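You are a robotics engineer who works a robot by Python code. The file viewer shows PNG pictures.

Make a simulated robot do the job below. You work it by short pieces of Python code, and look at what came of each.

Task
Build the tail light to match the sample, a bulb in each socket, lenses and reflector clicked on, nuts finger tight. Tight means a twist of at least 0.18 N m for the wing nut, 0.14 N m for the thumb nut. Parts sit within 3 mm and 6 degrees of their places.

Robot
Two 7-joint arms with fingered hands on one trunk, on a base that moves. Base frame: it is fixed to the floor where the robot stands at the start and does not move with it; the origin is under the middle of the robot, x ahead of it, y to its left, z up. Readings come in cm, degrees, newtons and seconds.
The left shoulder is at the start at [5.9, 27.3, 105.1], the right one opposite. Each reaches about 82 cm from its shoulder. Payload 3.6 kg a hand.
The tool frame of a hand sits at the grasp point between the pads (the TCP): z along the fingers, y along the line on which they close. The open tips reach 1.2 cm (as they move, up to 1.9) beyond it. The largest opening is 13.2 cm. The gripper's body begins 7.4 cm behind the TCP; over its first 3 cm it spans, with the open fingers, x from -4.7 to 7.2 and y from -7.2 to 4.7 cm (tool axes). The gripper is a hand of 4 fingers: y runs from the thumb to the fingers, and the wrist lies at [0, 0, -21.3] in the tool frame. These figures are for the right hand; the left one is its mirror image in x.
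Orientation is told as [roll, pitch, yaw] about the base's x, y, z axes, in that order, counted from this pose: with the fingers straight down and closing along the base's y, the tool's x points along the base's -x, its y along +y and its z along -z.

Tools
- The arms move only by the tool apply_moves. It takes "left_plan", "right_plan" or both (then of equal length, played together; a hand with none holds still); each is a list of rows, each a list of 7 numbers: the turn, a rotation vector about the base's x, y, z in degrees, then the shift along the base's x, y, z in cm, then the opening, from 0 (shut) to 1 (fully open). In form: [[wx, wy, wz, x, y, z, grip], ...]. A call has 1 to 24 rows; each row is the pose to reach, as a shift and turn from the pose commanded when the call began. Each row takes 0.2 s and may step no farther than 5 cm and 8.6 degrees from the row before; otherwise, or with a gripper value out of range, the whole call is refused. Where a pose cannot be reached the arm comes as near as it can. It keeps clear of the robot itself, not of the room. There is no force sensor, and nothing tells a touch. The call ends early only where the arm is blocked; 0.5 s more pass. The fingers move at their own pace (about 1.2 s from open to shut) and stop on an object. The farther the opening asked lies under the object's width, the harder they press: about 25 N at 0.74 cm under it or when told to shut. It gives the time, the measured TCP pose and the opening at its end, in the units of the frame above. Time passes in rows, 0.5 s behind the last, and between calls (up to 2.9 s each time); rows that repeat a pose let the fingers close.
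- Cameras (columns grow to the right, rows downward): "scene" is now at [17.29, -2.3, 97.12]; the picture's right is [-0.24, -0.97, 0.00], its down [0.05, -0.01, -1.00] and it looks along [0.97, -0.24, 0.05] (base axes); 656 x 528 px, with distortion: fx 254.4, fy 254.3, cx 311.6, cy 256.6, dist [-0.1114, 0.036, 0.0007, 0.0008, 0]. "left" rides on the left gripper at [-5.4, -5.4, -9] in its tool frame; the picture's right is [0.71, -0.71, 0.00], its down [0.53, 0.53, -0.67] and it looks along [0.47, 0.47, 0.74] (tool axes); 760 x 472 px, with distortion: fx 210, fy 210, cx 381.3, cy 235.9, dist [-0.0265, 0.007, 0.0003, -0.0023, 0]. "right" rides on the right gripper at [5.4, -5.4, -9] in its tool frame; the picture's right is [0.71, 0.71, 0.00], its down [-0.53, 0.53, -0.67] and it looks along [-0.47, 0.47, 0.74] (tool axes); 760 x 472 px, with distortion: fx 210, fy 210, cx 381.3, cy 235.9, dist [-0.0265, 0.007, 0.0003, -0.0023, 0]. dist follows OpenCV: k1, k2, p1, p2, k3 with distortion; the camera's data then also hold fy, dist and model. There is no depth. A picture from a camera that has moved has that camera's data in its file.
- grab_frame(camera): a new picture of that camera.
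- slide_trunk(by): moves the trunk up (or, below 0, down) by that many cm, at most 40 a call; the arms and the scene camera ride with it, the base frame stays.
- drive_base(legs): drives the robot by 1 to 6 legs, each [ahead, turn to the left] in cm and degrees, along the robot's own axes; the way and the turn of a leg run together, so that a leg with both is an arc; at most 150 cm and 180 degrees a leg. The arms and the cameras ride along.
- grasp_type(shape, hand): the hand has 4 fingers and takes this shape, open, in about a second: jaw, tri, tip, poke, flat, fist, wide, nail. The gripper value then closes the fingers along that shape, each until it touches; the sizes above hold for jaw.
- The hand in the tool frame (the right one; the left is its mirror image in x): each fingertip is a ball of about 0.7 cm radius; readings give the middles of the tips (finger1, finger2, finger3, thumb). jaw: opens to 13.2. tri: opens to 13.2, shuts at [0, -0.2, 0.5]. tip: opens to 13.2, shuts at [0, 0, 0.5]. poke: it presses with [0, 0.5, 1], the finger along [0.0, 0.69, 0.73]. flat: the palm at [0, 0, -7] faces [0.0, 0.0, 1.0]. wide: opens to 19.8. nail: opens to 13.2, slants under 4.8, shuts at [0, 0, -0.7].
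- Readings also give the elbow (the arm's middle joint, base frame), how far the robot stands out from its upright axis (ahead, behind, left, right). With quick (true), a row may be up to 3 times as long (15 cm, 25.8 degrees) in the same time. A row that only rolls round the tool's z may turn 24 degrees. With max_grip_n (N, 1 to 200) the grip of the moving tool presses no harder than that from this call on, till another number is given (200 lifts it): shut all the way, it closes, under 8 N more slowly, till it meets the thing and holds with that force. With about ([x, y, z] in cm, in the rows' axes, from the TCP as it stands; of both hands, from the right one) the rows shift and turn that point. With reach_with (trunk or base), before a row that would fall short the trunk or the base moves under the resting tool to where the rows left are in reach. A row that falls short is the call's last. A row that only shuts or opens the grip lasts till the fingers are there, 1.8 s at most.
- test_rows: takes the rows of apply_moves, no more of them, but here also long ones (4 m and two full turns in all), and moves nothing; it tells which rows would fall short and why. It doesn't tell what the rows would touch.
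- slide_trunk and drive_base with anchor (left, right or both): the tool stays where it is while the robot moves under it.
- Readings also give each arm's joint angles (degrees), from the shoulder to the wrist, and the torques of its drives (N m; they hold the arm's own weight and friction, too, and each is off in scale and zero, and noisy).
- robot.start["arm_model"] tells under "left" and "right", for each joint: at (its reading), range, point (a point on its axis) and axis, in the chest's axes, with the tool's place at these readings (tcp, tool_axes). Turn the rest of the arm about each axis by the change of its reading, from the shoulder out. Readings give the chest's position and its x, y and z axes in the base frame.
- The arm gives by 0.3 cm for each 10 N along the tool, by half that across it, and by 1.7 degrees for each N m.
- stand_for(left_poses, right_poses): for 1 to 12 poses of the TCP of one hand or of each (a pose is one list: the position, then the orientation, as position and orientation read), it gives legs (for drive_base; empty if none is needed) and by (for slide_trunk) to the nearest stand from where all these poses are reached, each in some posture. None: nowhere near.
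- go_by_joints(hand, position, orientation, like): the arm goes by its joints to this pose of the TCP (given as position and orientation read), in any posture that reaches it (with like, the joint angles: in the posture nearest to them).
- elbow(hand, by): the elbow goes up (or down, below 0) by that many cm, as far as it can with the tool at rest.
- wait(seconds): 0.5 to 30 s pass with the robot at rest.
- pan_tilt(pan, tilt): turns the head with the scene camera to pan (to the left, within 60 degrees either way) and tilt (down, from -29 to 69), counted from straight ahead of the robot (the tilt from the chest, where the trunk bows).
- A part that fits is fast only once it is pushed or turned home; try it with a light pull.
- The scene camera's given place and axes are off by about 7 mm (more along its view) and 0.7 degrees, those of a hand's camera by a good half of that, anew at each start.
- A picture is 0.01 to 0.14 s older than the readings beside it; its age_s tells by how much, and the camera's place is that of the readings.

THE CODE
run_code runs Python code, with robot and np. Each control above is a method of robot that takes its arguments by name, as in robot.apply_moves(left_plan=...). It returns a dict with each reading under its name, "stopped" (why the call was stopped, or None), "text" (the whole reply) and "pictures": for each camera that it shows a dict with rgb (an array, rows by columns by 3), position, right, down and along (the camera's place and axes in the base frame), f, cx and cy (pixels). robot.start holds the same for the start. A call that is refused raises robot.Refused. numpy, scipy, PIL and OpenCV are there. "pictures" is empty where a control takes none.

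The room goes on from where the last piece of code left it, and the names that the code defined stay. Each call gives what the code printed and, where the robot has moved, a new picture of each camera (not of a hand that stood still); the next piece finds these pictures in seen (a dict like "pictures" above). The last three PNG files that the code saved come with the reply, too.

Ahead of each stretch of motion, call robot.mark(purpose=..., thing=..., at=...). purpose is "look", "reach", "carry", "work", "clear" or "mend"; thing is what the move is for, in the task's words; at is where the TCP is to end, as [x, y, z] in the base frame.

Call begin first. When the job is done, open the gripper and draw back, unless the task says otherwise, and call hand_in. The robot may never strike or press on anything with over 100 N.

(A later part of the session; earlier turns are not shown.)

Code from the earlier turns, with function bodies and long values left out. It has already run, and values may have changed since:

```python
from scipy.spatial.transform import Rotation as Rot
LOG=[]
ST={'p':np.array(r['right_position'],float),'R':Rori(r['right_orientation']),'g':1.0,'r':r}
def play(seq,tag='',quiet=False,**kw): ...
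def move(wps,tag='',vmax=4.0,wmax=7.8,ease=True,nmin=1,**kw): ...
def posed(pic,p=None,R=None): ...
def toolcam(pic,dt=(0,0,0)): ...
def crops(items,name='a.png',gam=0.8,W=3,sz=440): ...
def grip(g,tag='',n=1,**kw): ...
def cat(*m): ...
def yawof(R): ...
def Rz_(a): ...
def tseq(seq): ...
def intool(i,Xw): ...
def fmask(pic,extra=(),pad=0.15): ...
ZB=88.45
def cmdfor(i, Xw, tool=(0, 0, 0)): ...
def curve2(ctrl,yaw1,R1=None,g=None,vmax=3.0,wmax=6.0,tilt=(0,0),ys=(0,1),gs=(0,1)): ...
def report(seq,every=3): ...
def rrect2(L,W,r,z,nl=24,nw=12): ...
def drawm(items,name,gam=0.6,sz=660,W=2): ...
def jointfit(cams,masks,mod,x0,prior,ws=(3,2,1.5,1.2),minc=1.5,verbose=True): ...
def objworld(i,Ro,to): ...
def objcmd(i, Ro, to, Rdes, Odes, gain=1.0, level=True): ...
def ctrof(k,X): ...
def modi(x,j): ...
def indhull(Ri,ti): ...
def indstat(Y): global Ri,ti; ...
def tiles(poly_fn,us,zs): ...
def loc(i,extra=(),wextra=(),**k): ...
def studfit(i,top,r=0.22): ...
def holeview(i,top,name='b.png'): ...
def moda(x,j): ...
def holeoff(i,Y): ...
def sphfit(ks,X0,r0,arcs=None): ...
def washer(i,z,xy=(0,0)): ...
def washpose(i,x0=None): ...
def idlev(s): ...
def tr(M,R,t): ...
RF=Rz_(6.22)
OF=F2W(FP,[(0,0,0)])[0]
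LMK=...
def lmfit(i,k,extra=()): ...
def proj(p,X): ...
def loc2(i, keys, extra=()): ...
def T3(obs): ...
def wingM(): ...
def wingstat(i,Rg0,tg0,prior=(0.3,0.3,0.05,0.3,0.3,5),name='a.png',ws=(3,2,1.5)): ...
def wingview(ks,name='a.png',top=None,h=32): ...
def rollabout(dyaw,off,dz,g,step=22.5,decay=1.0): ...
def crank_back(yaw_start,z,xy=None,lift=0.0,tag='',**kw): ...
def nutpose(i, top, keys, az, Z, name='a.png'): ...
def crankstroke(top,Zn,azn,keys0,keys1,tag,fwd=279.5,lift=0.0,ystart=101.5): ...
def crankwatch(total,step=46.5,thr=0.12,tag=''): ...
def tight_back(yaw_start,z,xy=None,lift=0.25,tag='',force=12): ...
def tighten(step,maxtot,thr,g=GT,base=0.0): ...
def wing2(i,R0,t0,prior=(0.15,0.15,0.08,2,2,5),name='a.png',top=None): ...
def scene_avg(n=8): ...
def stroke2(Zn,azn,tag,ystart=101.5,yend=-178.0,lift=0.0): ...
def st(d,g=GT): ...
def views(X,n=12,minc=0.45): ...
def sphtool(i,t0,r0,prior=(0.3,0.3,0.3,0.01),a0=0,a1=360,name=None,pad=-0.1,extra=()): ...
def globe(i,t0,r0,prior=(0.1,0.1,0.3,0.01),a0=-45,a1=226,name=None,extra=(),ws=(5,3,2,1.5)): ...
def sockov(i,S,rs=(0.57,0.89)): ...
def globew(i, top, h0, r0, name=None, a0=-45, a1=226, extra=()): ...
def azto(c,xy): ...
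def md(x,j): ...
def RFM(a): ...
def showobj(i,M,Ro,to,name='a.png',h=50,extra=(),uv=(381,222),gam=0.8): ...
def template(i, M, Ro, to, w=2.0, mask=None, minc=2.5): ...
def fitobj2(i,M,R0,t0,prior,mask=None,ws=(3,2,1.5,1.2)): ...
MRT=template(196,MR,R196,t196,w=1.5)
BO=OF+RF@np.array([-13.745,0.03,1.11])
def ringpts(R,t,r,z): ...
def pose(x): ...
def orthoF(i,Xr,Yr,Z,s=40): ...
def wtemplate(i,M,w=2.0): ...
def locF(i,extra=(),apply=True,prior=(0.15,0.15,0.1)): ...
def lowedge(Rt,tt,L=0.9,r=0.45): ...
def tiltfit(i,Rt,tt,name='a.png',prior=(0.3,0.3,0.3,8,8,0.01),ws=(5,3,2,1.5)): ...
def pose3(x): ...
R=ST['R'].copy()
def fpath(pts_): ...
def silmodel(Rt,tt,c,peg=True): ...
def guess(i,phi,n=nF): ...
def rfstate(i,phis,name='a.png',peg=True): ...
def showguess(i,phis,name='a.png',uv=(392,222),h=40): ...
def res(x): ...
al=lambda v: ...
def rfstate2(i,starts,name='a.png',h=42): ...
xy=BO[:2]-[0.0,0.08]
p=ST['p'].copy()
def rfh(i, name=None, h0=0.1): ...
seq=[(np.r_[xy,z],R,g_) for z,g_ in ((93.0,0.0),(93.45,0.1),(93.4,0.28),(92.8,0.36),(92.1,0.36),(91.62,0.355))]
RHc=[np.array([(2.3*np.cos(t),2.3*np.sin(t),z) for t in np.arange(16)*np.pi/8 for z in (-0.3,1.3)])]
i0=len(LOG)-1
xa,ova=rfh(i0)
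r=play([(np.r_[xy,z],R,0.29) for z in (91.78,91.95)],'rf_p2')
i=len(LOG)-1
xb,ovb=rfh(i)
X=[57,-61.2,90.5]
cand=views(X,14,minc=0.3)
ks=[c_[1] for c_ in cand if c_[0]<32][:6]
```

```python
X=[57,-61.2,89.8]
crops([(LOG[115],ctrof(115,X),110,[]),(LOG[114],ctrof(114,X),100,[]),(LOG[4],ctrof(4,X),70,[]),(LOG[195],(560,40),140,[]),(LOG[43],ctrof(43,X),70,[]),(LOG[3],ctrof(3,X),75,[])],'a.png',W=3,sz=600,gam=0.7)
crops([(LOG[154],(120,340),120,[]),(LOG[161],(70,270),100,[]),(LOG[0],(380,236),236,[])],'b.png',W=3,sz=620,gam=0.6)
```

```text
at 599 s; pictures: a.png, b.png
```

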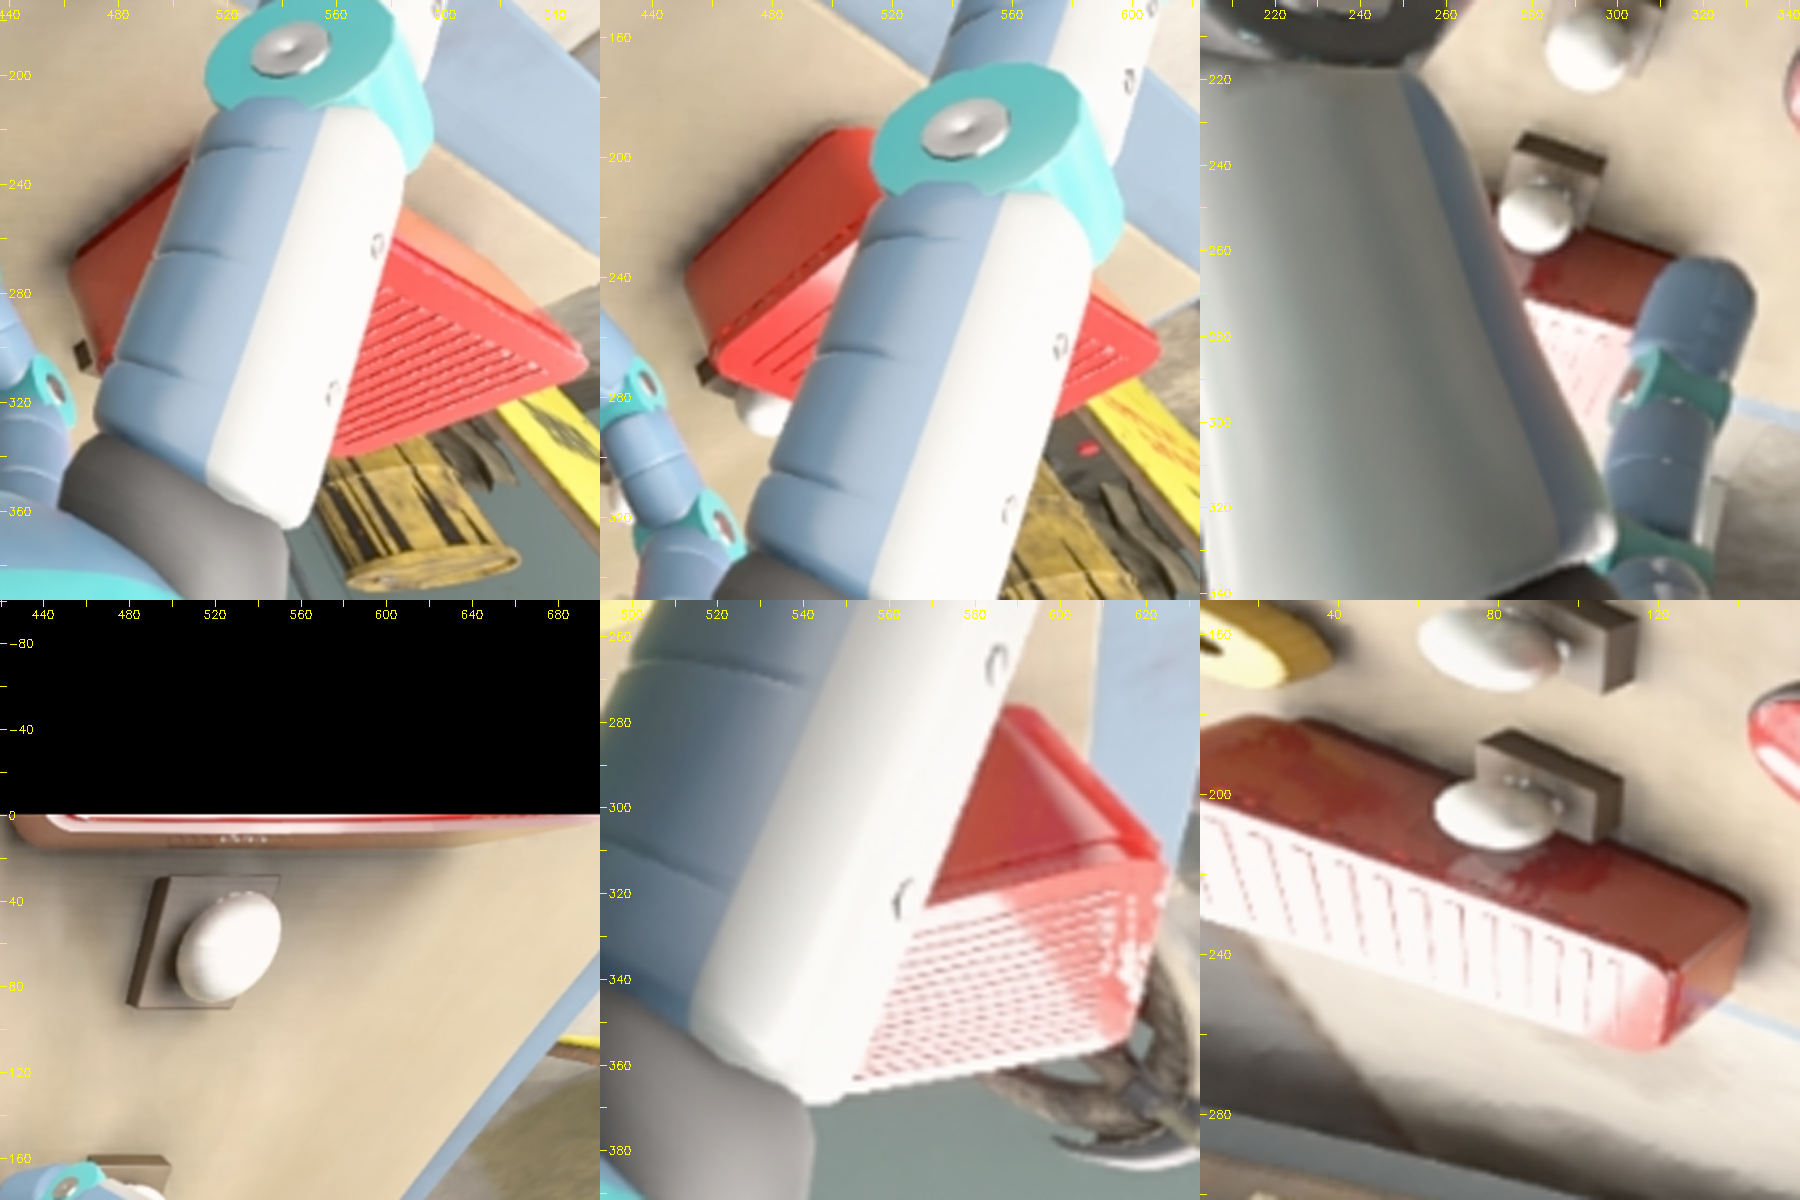

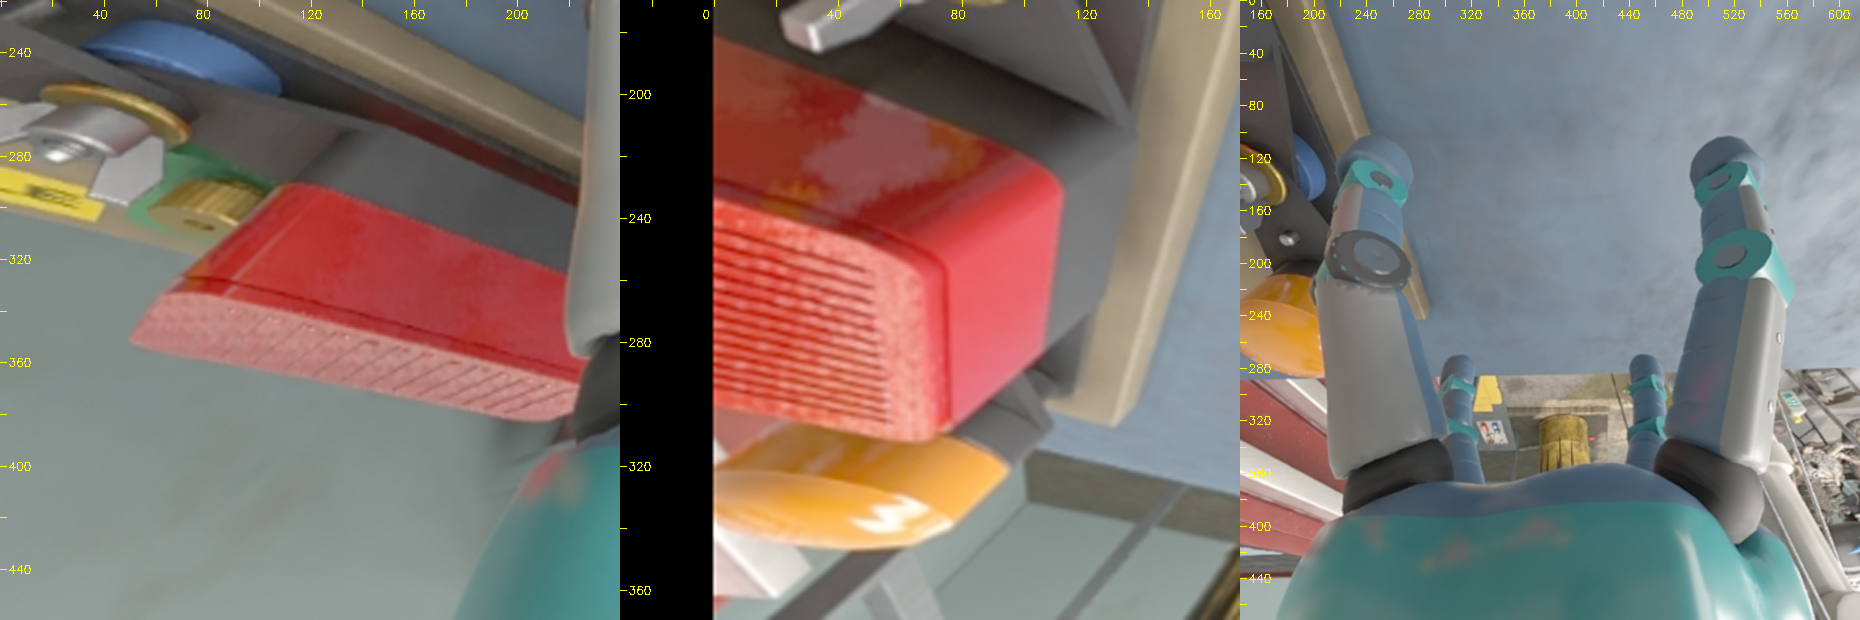

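```python
def facing(M,cam_o,sign=1,thr=0.15):
    # keep outline points whose outward normal faces (sign 1) or turns from (-1) the camera; object frame, outline about the origin
    P,T=M;N=np.c_[T[:,1],-T[:,0]];N*=np.sign((N*P[:,:2]).sum(1))[:,None]
    V=cam_o[:2]-P[:,:2];V/=np.linalg.norm(V,axis=1,keepdims=True);return sign*(N*V).sum(1)>thr
def sub(M,k): return M[0][k],M[1][k]
ks=[70,71,115,114,43,3,4,195]
cams=[posed(LOG[k]) for k in ks];ms=[fmask(LOG[k],pad=0.05) for k in ks]
x0=np.array([57.15,-61.3,6.2, 88.85,90.9,91.2, 0.12])
def lensparts(z0,z1,z2,ins):
    return rrect2(9.6,5.6,.9,z0),rrect2(9.6,5.6,.9,z1),rrect2(9.6-2*ins,5.6-2*ins,.8,z2)
VIS=[]
for c_ in cams:
    co=Rz_(-x0[2])@(c_['position']-np.r_[x0[:2],0]);b,m_,t_=lensparts(*x0[3:])
    VIS.append((facing(b,co),facing(m_,co),facing(t_,co,-1,0.0)))
def md(x,j):
    ps=lensparts(*x[3:]);return tr(cat(*[sub(p_,v) for p_,v in zip(ps,VIS[j])]),Rz_(x[2]),np.r_[x[:2],0])
x,sd=jointfit(cams,ms,md,x0,[.4,.4,3,.3,.3,.3,.05],ws=(8,6,4,3,2));print(x,sd)
X=[57,-61.2,89.8]
crops([(LOG[k],ctrof(k,X)+[0,40*(k<80 and k>60)],h,[proj(cams[j],md(x,j)[0])]) for j,(k,h) in enumerate(zip(ks[:6],(130,170,110,100,70,75)))],'a.png',W=3,sz=620,gam=0.7)
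```

```text
mad/inl/n [(0.41, 0.7, 69), (0.41, 0.64, 39), (0.44, 0.6, 20), (0.9, 0.28, 39), (nan, nan, 0), (0.35, 0.7, 101), (0.08, 0.78, 18), (0.63, 0.5, 36)]
[ 56.8  -61.07   6.24  88.68  91.5   91.49   0.09] [0.   0.   0.05 0.01 0.01 0.01 0.  ]
at 599 s; pictures: a.png
```

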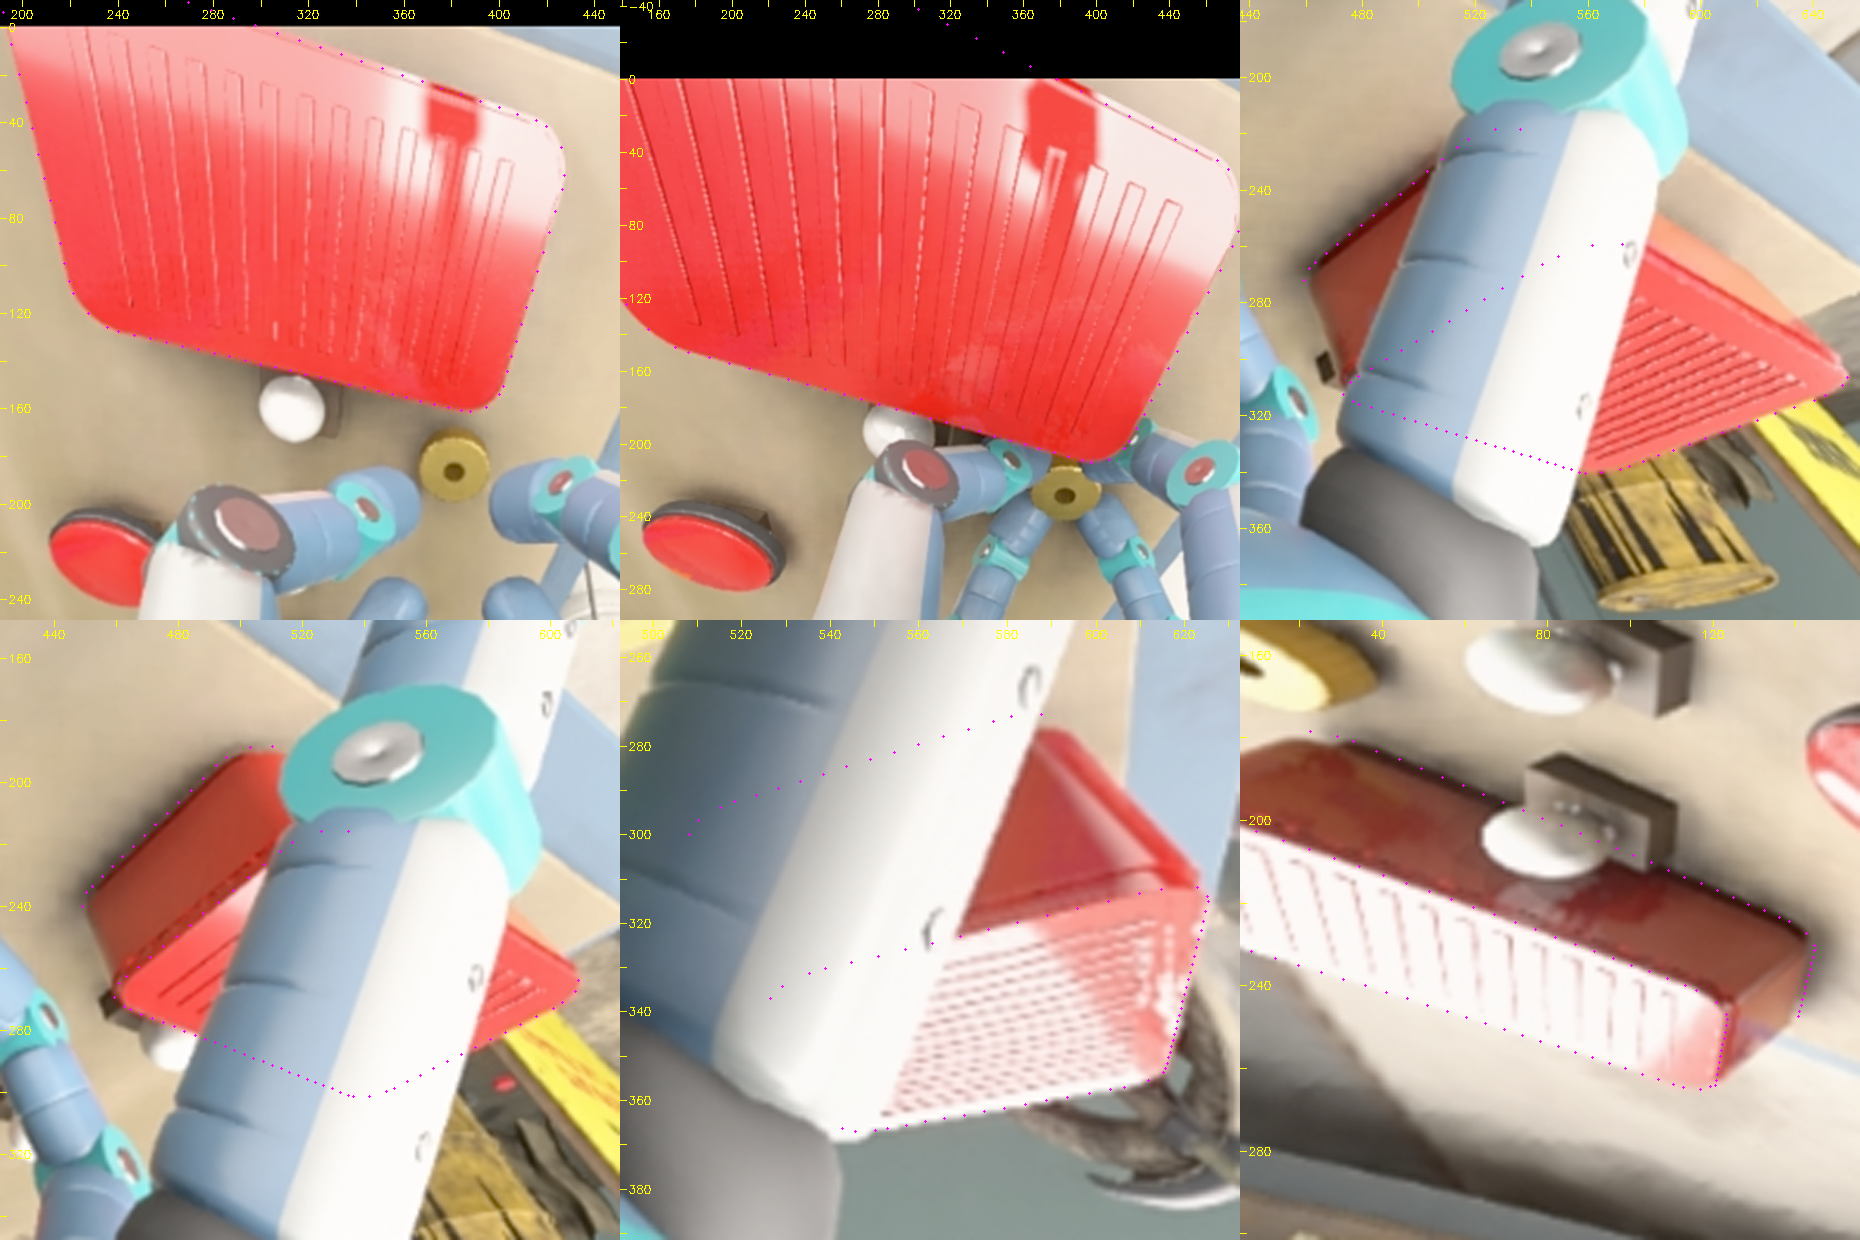

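```python
RL=np.array([56.8,-61.07])
p0=ST['p'].copy();R0=ST['R'].copy();g0=ST['g']
pre=[(p0-[0,0,0.1],R0,0.355),(p0+[0,0,0.5],R0,0.37),(p0+[0,0,2.0],R0,0.39)]
ST['p'],ST['R'],ST['g']=pre[-1]
seq=curve2([(p0[0]-2,p0[1]-1,98),(56,-10,98),(56,-45,99),(RL[0],RL[1],98),(RL[0],RL[1],94.2)],0,g=0.78,vmax=3.9)
ST['p'],ST['R'],ST['g']=p0,R0,g0
report(pre+seq,4)
assert tseq(pre+seq)
robot.mark(purpose='clear',thing='reflector',at=[float(v) for v in pre[-1][0].round(1)])
r=play(pre,'rf_rel',max_grip_n=8,quiet=True)
robot.mark(purpose='reach',thing='red lens',at=[56.8,-61.1,90.7])
r=play(seq,'rl_hover')
i=len(LOG)-1
c=posed(LOG[i]);co=Rz_(-6.24)@(c['position']-np.r_[RL,0])
b,m_,t_=lensparts(-2.6,-0.3,0,0.09)
ML=cat(sub(b,facing(b,co)),t_)
x,sd=jointfit([c],[fmask(LOG[i],pad=0)],lambda x,j:tr(ML,Rz_(x[3]),x[:3]),[56.8,-61.07,91.49,6.24],[.2,.2,.05,2],ws=(4,3,2,1.5));print(x,sd)
crops([(LOG[i],(381,200),100,[proj(c,tr(ML,Rz_(x[3]),x[:3])[0])]),(LOG[i-1],(381,210),60,[])],'a.png',W=2,sz=760)
```

```text
rows 23 test True maxstep [ 7.  6.  2. 12. 15.  4. 10.] wall [30.7 34.5] ikerr 0.01
[[  47.   87. -107.  102.   73.  -28.  -17.    0.   72.   -5.  139.]
 [  47.   97. -107.  118.   60.  -32.   -6.    0.   72.   -9.  143.]
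 [  27.  105. -110.  136.   12.  -31.   29.    0.   72.  -14.  145.]
 [   1.  101. -117.  135.  -40.  -41.   65.    0.   73.  -17.  143.]
 [ -20.   85. -122.  118.  -65.  -58.   84.    0.   72.  -23.  136.]
 [ -37.   65. -122.   85.  -74.  -68.  101.    0.   67.  -32.  130.]
 [ -41.   56. -121.   68.  -74.  -67.  109.    0.   63.  -35.  127.]]
t 604.1 stop None pos [56.81, -60.99, 94.43] ori [0.1, -0.2, 51.0] open 10.16 jaw
   q [-41.7, 55.9, -120.4, 67.6, -74.8, -67.6, 109.5] tau [-10.82, 8.99, -4.54, 1.5, 0.13, 0.05, -0.07] elb [63.12, -35.25, 127.74] chest [13.15, -16.27, 139.27]
   err [0.01 0.08 0.23] [ 0.22 -0.05 -0.2 ] pic 212
  mad/inl/n [(0.23, 0.93, 107)]
[ 56.75 -60.98  91.48   6.21] [0.01 0.01 0.02 0.09]
at 604 s; pictures: scene, right, a.png
```

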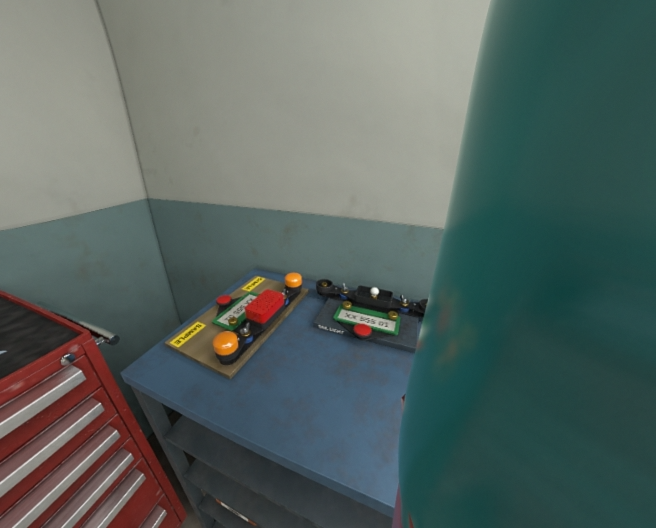

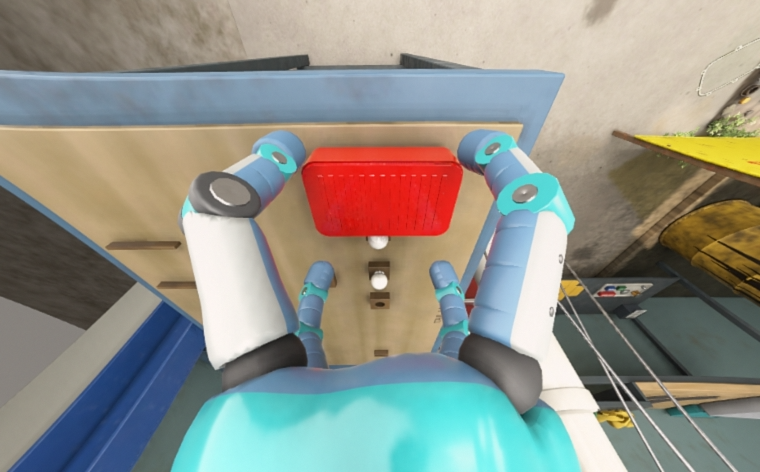

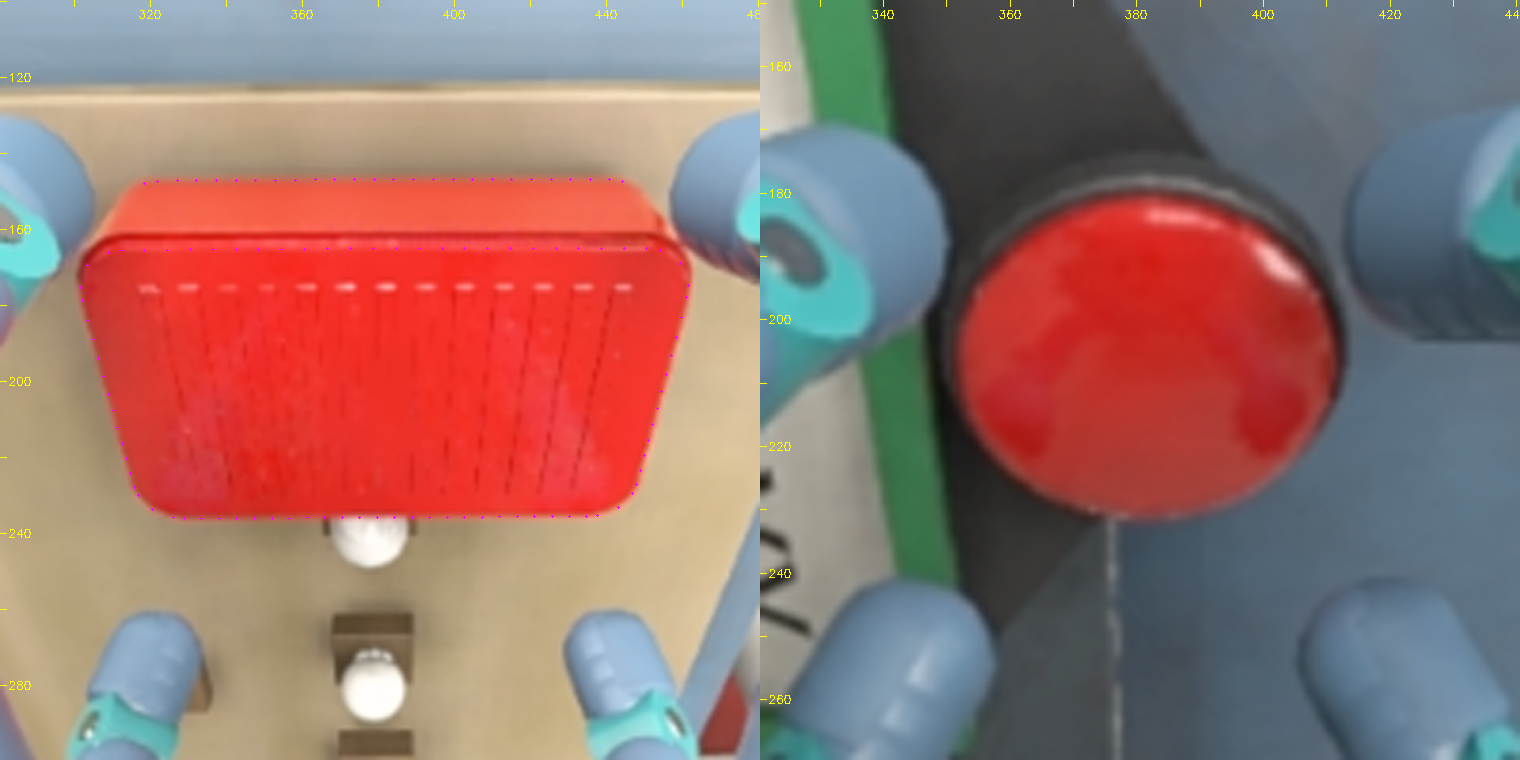

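```python
xl=x.copy();ih=i
p=cmdfor(i,[x[0],x[1],91.49],(0,0,-0.75));print(p,LOG[i]['ep']-LOG[i]['cp0'])
r=move([(p,None,0.74)],'rl_low',vmax=1.2);print(r['right_fingertips'])
i=len(LOG)-1
cams=[posed(LOG[k]) for k in (ih,i)];ms=[fmask(LOG[k],pad=0) for k in (ih,i)]
fb=facing(b,co)
def mdl(x,j):
    b,m_,t_=lensparts(x[4],-0.3,0,x[5]);return tr(cat(sub(b,fb),t_),Rz_(x[3]),x[:3]+(x[6:9] if j else 0))
x,sd=jointfit(cams,ms,mdl,np.r_[xl,-2.6,0.09,0,0,0],[.2,.2,.05,2,.1,.05,.06,.06,.06],ws=(3,2,1.5));print(x,sd)
crops([(LOG[i],(381,215),115,[proj(cams[1],mdl(x,1)[0])])],'a.png',W=1,sz=900)
```

```text
[ 56.74 -61.05  90.74] [0.02 0.08 0.  ]
t 605.4 stop None pos [56.67, -61.05, 91.12] ori [0.1, -0.2, 51.0] open 9.4 jaw
   q [-41.0, 51.6, -119.0, 60.8, -74.3, -64.1, 112.2] tau [-11.28, 8.79, -4.12, 1.53, 0.08, -0.05, -0.08] elb [61.46, -36.07, 125.75] chest [13.15, -16.29, 139.27]
   err [-0.07  0.    0.38] [ 0.22 -0.05 -0.2 ] pic 213
[[5.4, 0.01, 0.45], [0.0, 5.37, 0.51], [-5.53, 0.05, 0.53], [0.01, -5.49, 0.58]]
  mad/inl/n [(0.12, 0.99, 107), (0.09, 0.94, 86)]
[ 56.77 -61.12  91.69   6.12  -2.41   0.17   0.06  -0.04   0.03] [0.   0.02 0.03 0.06 0.03 0.01 0.01 0.01 0.01]
at 605 s; pictures: scene, right, a.png
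```

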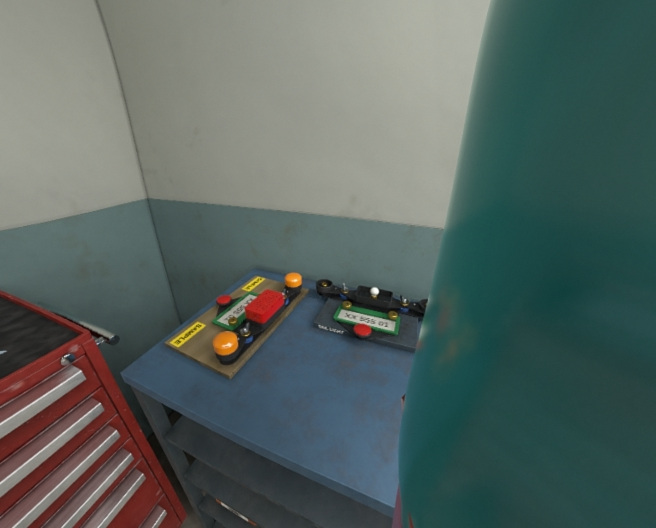

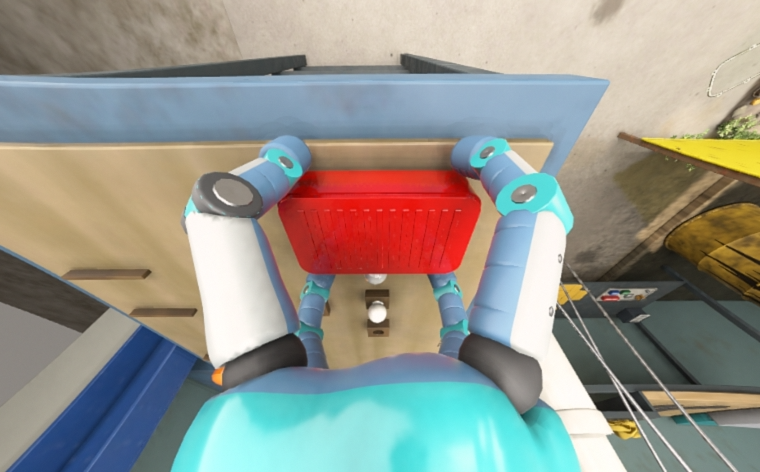

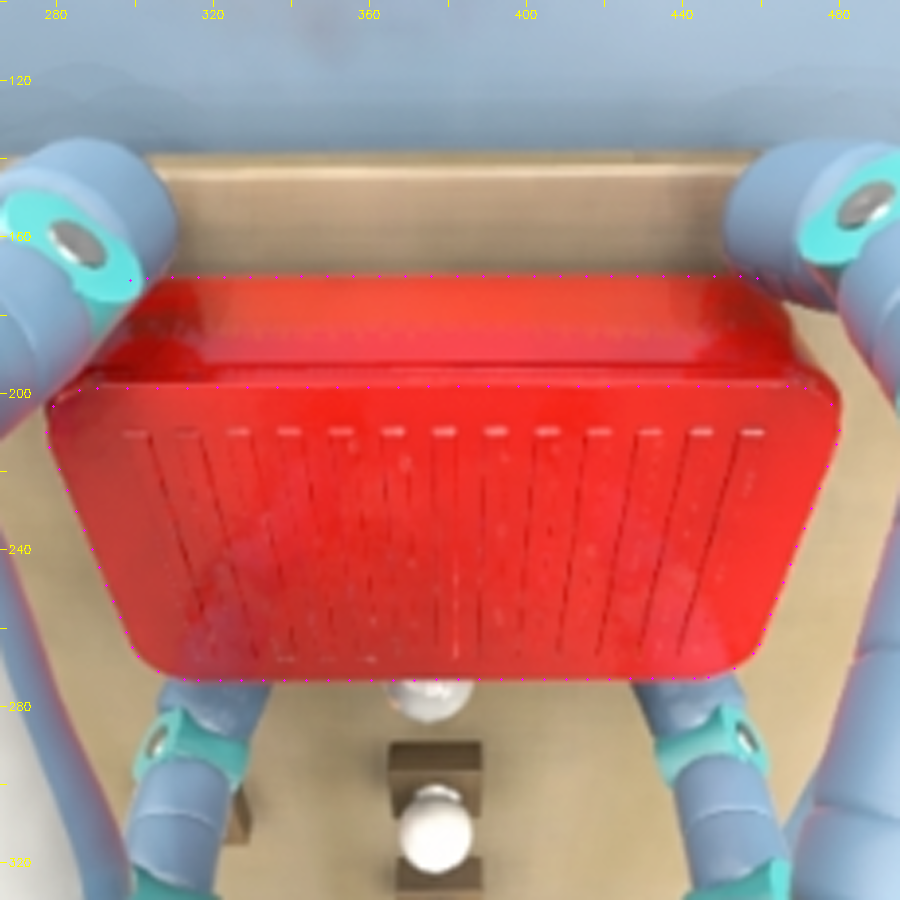

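```python
def lensov(z0,z2,ins,xy=(56.78,-61.07),az=6.2):
    return [tr(rrect2(9.6,5.6,.9,z0),Rz_(az),np.r_[xy,0])[0],tr(rrect2(8.9,4.9,.6,ZB),Rz_(az),np.r_[xy,0])[0],tr(rrect2(9.6-2*ins,5.6-2*ins,.8,z2),Rz_(az),np.r_[xy,0])[0]]
ov=lensov(89.1,91.55,0.12)
drawm([(115,(485,265),40,ov),(114,(485,220),45,ov),(3,(45,195),32,ov),(3,(120,235),32,ov),(43,(600,300),35,ov),(88,ctrof(88,[57,-60,89.8]),45,ov)],'a.png',W=3,sz=620,gam=0.6)
```

```text
at 605 s; pictures: a.png
```

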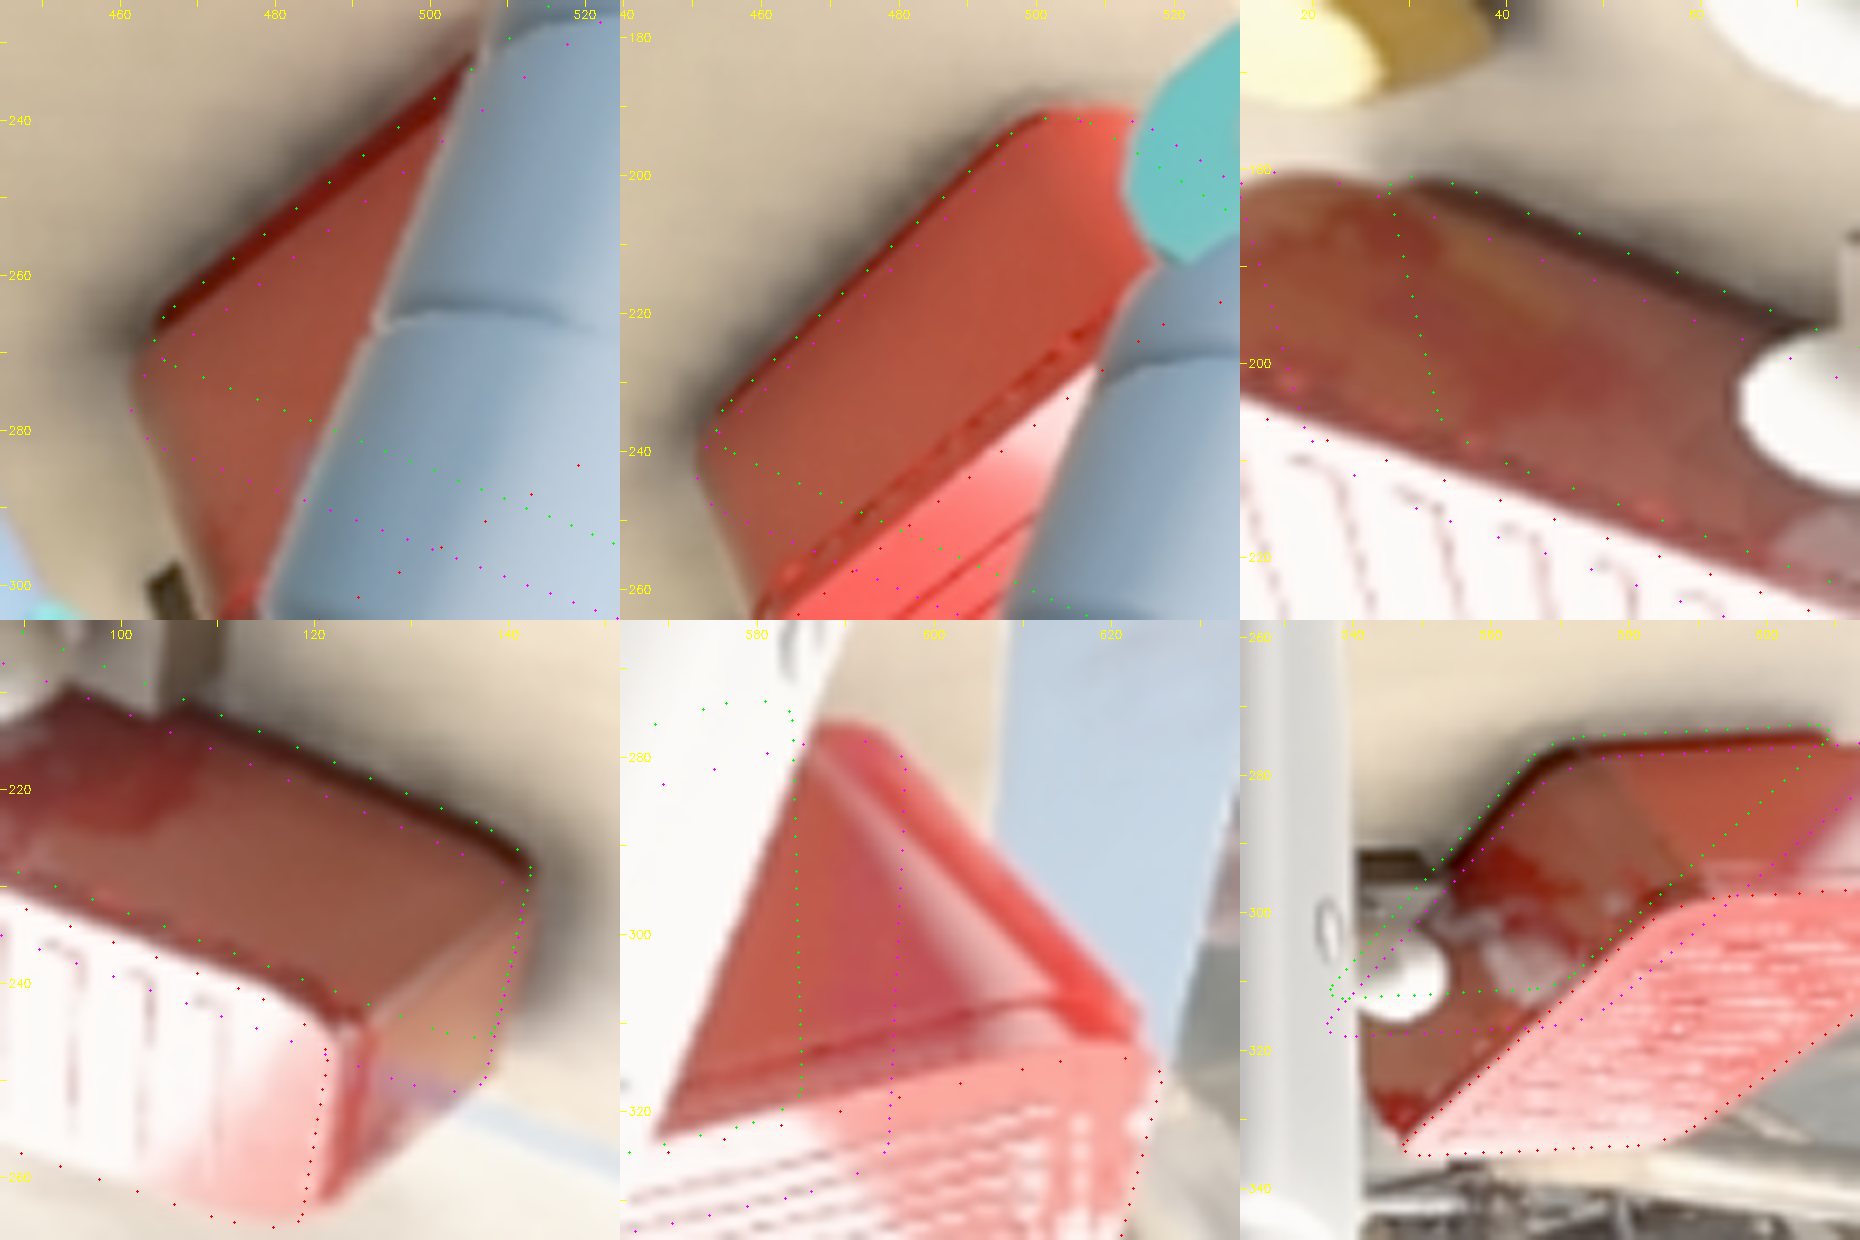

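```python
def lensmodel(c,Ro,to):
    co=Ro.T@(c['position']-to)
    b,m_,t_=lensparts(-2.52,-0.3,0,0.09)
    return cat(sub(b,facing(b,co,1,0.5)),t_)
i=213;R213=LOG[i]['eR'].T@Rz_(6.2);t213=intool(i,[56.78,-61.08,91.49])
ML=lensmodel(toolcam(LOG[i]),R213,t213)
R213,t213=fitobj2(i,ML,R213,t213,(0.2,0.2,0.1,0.2,0.2,1),mask=fmask(LOG[i],pad=0))
r=grip(0.55,'rl_grip',max_grip_n=8);print(r['right_fingertips'])
robot.mark(purpose='carry',thing='red lens',at=[80.25,8.46,94.4])
p=ST['p'].copy();R=ST['R'].copy()
r=play([(p+[0,0,z],R,0.55) for z in (0.5,1.5,2.8,4.2)],'rl_lift');print(r['right_fingertips'])
i=len(LOG)-1
Ro,to=fitobj2(i-1,ML,R213,t213,(0.2,0.2,0.2,2,2,2),mask=fmask(LOG[i-1],pad=0))
Ro,to=fitobj2(i,ML,Ro,to,(0.2,0.2,0.2,2,2,2),mask=fmask(LOG[i],pad=0));print(np.degrees(np.arctan2(Ro[1,0],Ro[0,0])))
showobj(i,ML,Ro,to,h=115,uv=(381,215))
```

```text
mad/inl/n [(0.1, 1.0, 86)]
  obj t [-0.06 -0.08 -0.78] axis tilt in tool [ 0.87 -0.64] sd [0.01 0.01 0.01 0.2  0.22 0.18]
t 606.6 stop None pos [56.71, -61.06, 91.16] ori [0.1, -0.1, 51.1] open 7.95 jaw
   q [-41.0, 51.7, -119.1, 60.9, -74.2, -64.1, 112.1] tau [-11.44, 8.44, -4.35, 1.31, -0.02, 0.03, -0.01] elb [61.76, -36.05, 125.86] chest [13.15, -16.28, 139.27]
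   err [-0.03 -0.01  0.42] [ 0.14  0.02 -0.1 ] pic 214
[[4.64, 0.01, 0.53], [0.07, 4.53, 0.51], [-4.36, 0.0, 0.51], [-0.01, -4.77, 0.65]]
t 607.9 stop None pos [56.72, -61.12, 95.16] ori [0.0, -0.1, 51.0] open 7.9 jaw
   q [-41.7, 56.7, -121.5, 69.5, -74.4, -69.0, 108.6] tau [-11.84, 9.07, -4.9, 1.14, -0.08, -0.08, 0.03] elb [63.43, -35.18, 127.55] chest [13.32, -16.3, 139.14]
   err [-0.02 -0.07  0.22] [ 0.08 -0.06 -0.2 ] pic 215
[[4.64, 0.01, 0.53], [-0.08, 4.44, 0.52], [-4.31, 0.05, 0.48], [-0.01, -4.77, 0.65]]
  mad/inl/n [(0.09, 0.99, 67)]
  obj t [-0.09 -0.21 -0.74] axis tilt in tool [ 1.13 -0.65] sd [0.01 0.01 0.01 0.21 0.22 0.21]
  mad/inl/n [(0.08, 1.0, 66)]
  obj t [-0.08 -0.19 -0.74] axis tilt in tool [ 0.7  -0.63] sd [0.01 0.02 0.01 0.22 0.22 0.21]
-134.0618680896071
at 608 s; pictures: scene, right, a.png
```

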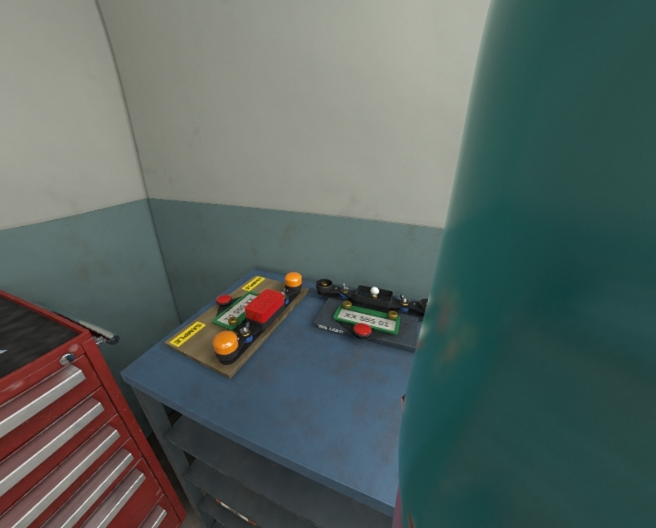

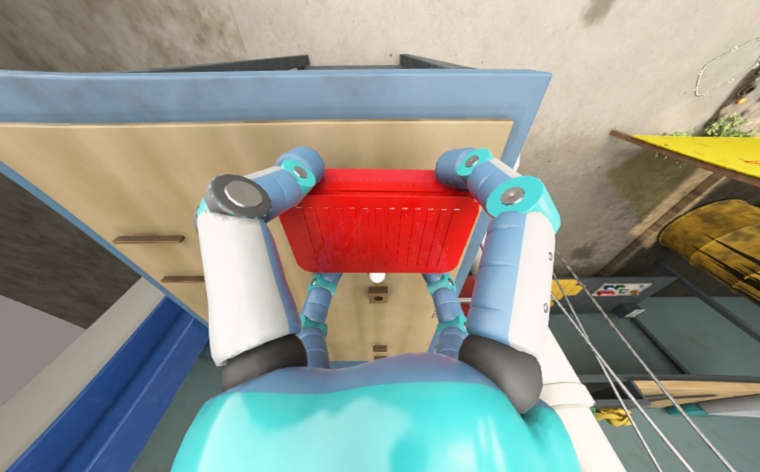

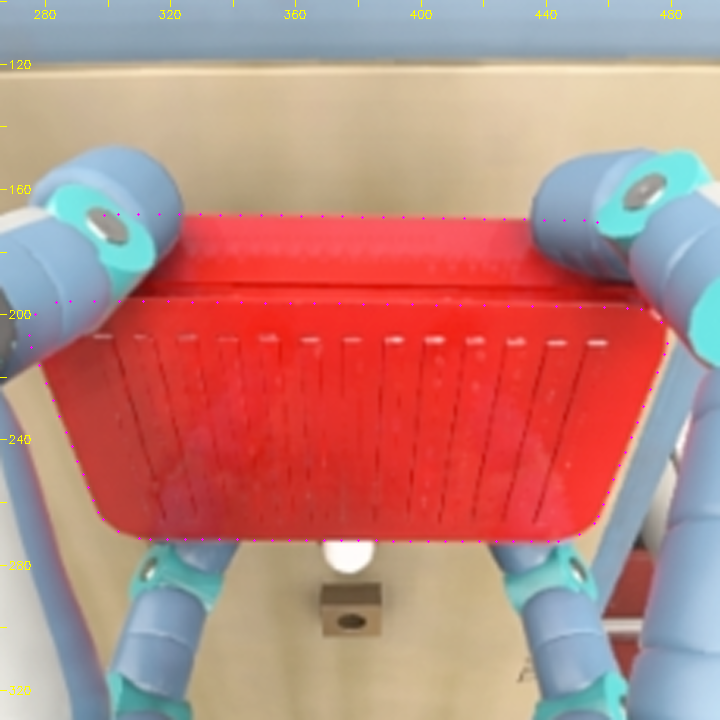

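```python
Rz213=LOG[213]['eR'].T@Rz_(6.2)
Rflat,tflat=fitobj2(213,ML,Rz213,t213,(0.2,0.2,0.02,0.01,0.01,1),mask=fmask(LOG[213],pad=0))
MLT=template(213,ML,Rflat,tflat,w=1.5,mask=fmask(LOG[213],pad=0))
Ro,to=fitobj2(215,MLT,Rflat,to,(0.2,0.2,0.2,2,2,2),mask=fmask(LOG[215],pad=0))
LT=OF+RF@np.array([0,0,2.93+2.52])      # the lens's top when seated
RLd=RF@Rz_(-90)
p0=ST['p'].copy()
pe,Re=objcmd(215,Ro,to,RLd,LT+[0,0,2.6],level=False)
pe=pe+(LOG[215]['ep']-LOG[215]['cp0'])-[0,0.05,0.03]
dy=(yawof(Re)-yawof(ST['R'])+180)%360-180;print(pe,dy)
seq=curve2([(p0[0],p0[1]+3,101),(54,-22,101),(58,6,102),(pe[0]-2,pe[1],101),pe],dy,vmax=3.5,ys=(0.45,0.97))
report(seq,3);print(np.array([np.r_[RF.T@(s[0]-OF),yawof(s[1])] for s in seq]).round(1)[-9:])
```

```text
mad/inl/n [(0.12, 0.76, 86)]
  obj t [-0.04 -0.09 -0.76] axis tilt in tool [ 0.23 -0.19] sd [0.01 0.01 0.01 0.01 0.01 0.1 ]
  mad/inl/n [(0.11, 1.0, 65)]
  obj t [-0.05 -0.18 -0.72] axis tilt in tool [-0.13 -0.24] sd [0.01 0.02 0.01 0.26 0.26 0.23]
  objcmd dp [23.57 69.69  2.05] dR [ -0.     0.   -88.73]
[80.32  8.58 96.99] -88.72991598234935
rows 29 test True maxstep [ 5.  6.  5. 11. 16.  5.  9.] wall [36.3 48.3] ikerr 0.01
[[ -40.   60. -122.   75.  -74.  -69.  106.    0.   65.  -34.  128.]
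 [ -30.   75. -123.  104.  -72.  -66.   92.    0.   70.  -28.  132.]
 [ -18.   89. -123.  123.  -66.  -58.   81.    0.   72.  -22.  138.]
 [  -4.  102. -120.  137.  -51.  -45.   70.    0.   73.  -18.  144.]
 [  12.  112. -112.  143.  -18.  -32.   48.    0.   72.  -17.  148.]
 [  23.  113.  -99.  138.   30.  -28.   30.    0.   71.  -16.  149.]
 [  31.  110.  -91.  126.   66.  -31.   18.    0.   72.  -14.  147.]
 [  35.  104.  -88.  110.   87.  -35.   15.    0.   72.  -12.  145.]
 [  36.   99.  -87.   95.  101.  -38.   16.    0.   72.  -10.  143.]
 [  35.   94.  -87.   83.  109.  -39.   22.    0.   72.   -9.  141.]
 [  35.   93.  -87.   80.  111.  -39.   21.    0.   72.   -9.  140.]]
[[-11.4  -4.6  10.8   5.3]
 [ -9.5  -3.1  10.6  -0.5]
 [ -7.7  -2.   10.3  -6.4]
 [ -5.9  -1.2  10.  -12.2]
 [ -4.3  -0.5   9.6 -18.1]
 [ -2.8  -0.2   9.1 -23.9]
 [ -1.6   0.1   8.6 -29.8]
 [ -0.6   0.1   8.1 -35.6]
 [  0.1   0.1   7.3 -37.5]]
at 608 s; pictures: scene
```

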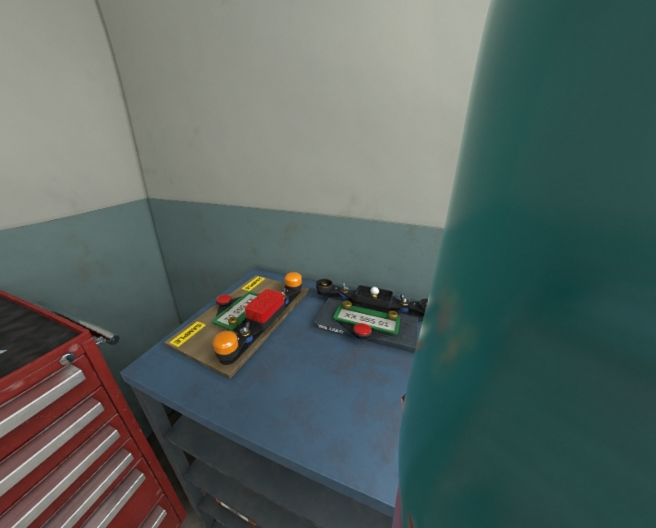

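```python
r=play(seq,'rl_over');print(r['right_fingertips'])
i=len(LOG)-1
def lenshull(Ro,to): return [np.vstack([rrect2(9.9,5.9,.9,z)[0] for z in (0.1,-3.1)])@Ro.T+to]
Ro,to=fitobj2(i,MLT,Ro,to,(0.2,0.2,0.2,2,2,3),mask=fmask(LOG[i],pad=0))
print({k:(len(v[0][0]),v[1]) for k,v in LMK.items()})
loc2(i,['L','N1','N2','A','B'],lenshull(Ro,to))
Rw,tw=objworld(i,Ro,to);print('lens in fixture',(RF.T@(tw-LT)).round(3),Rot.from_matrix(Rw@RLd.T).as_rotvec(degrees=True).round(2))
HM=np.vstack([rrect2(9.6,5.6,.9,z)[0]@RLd.T+OF+RF@[0,0,0] for z in (2.93,1.08)])
c=posed(LOG[i])
crops([(LOG[i],(381,190),120,[proj(toolcam(LOG[i]),MLT[0]@Ro.T+to),proj(c,HM)])],'a.png',W=1,sz=960,gam=0.6)
```

```text
t 615.0 stop None pos [80.24, 8.5, 97.24] ori [0.0, -0.2, -37.6] open 7.73 jaw
   q [32.1, 92.9, -83.9, 80.1, 110.2, -39.5, 21.6] tau [5.3, 12.06, 3.55, -1.36, 0.1, -0.15, -0.05] elb [72.42, -8.92, 140.33] chest [13.13, -16.31, 139.51]
   err [-0.08 -0.08  0.25] [-0.12 -0.16 -0.07] pic 217
[[4.49, -0.04, 0.51], [0.01, 4.5, 0.51], [-4.42, -0.04, 0.5], [-0.01, -4.71, 0.45]]
  mad/inl/n [(0.09, 0.93, 61)]
  obj t [-0.09 -0.2  -0.69] axis tilt in tool [-0.39 -0.07] sd [0.02 0.02 0.01 0.26 0.27 0.27]
{'A': (114, array([  0.02, -13.96,   1.32])), 'B': (114, array([-0.03, 13.98,  1.36])), 'L': (192, array([0.  , 0.  , 1.08])), 'N1': (42, array([-5.59,  5.82,  1.82])), 'N2': (42, array([-5.59, -5.82,  1.82]))}
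 pic 217 rl_over [ 0.1   0.01 -0.05  0.03 -0.08 -0.01] sd [0.02 0.03 0.02] 57 mad 0.22
  loc2 shift [-0.05 -0.01  0.02] sd [0.   0.   0.01] ep-cmd [ 0.04 -0.01 -0.02]
lens in fixture [ 0.04 -0.1   2.51] [-0.28 -0.39  0.14]
at 615 s; pictures: scene, right, a.png
```

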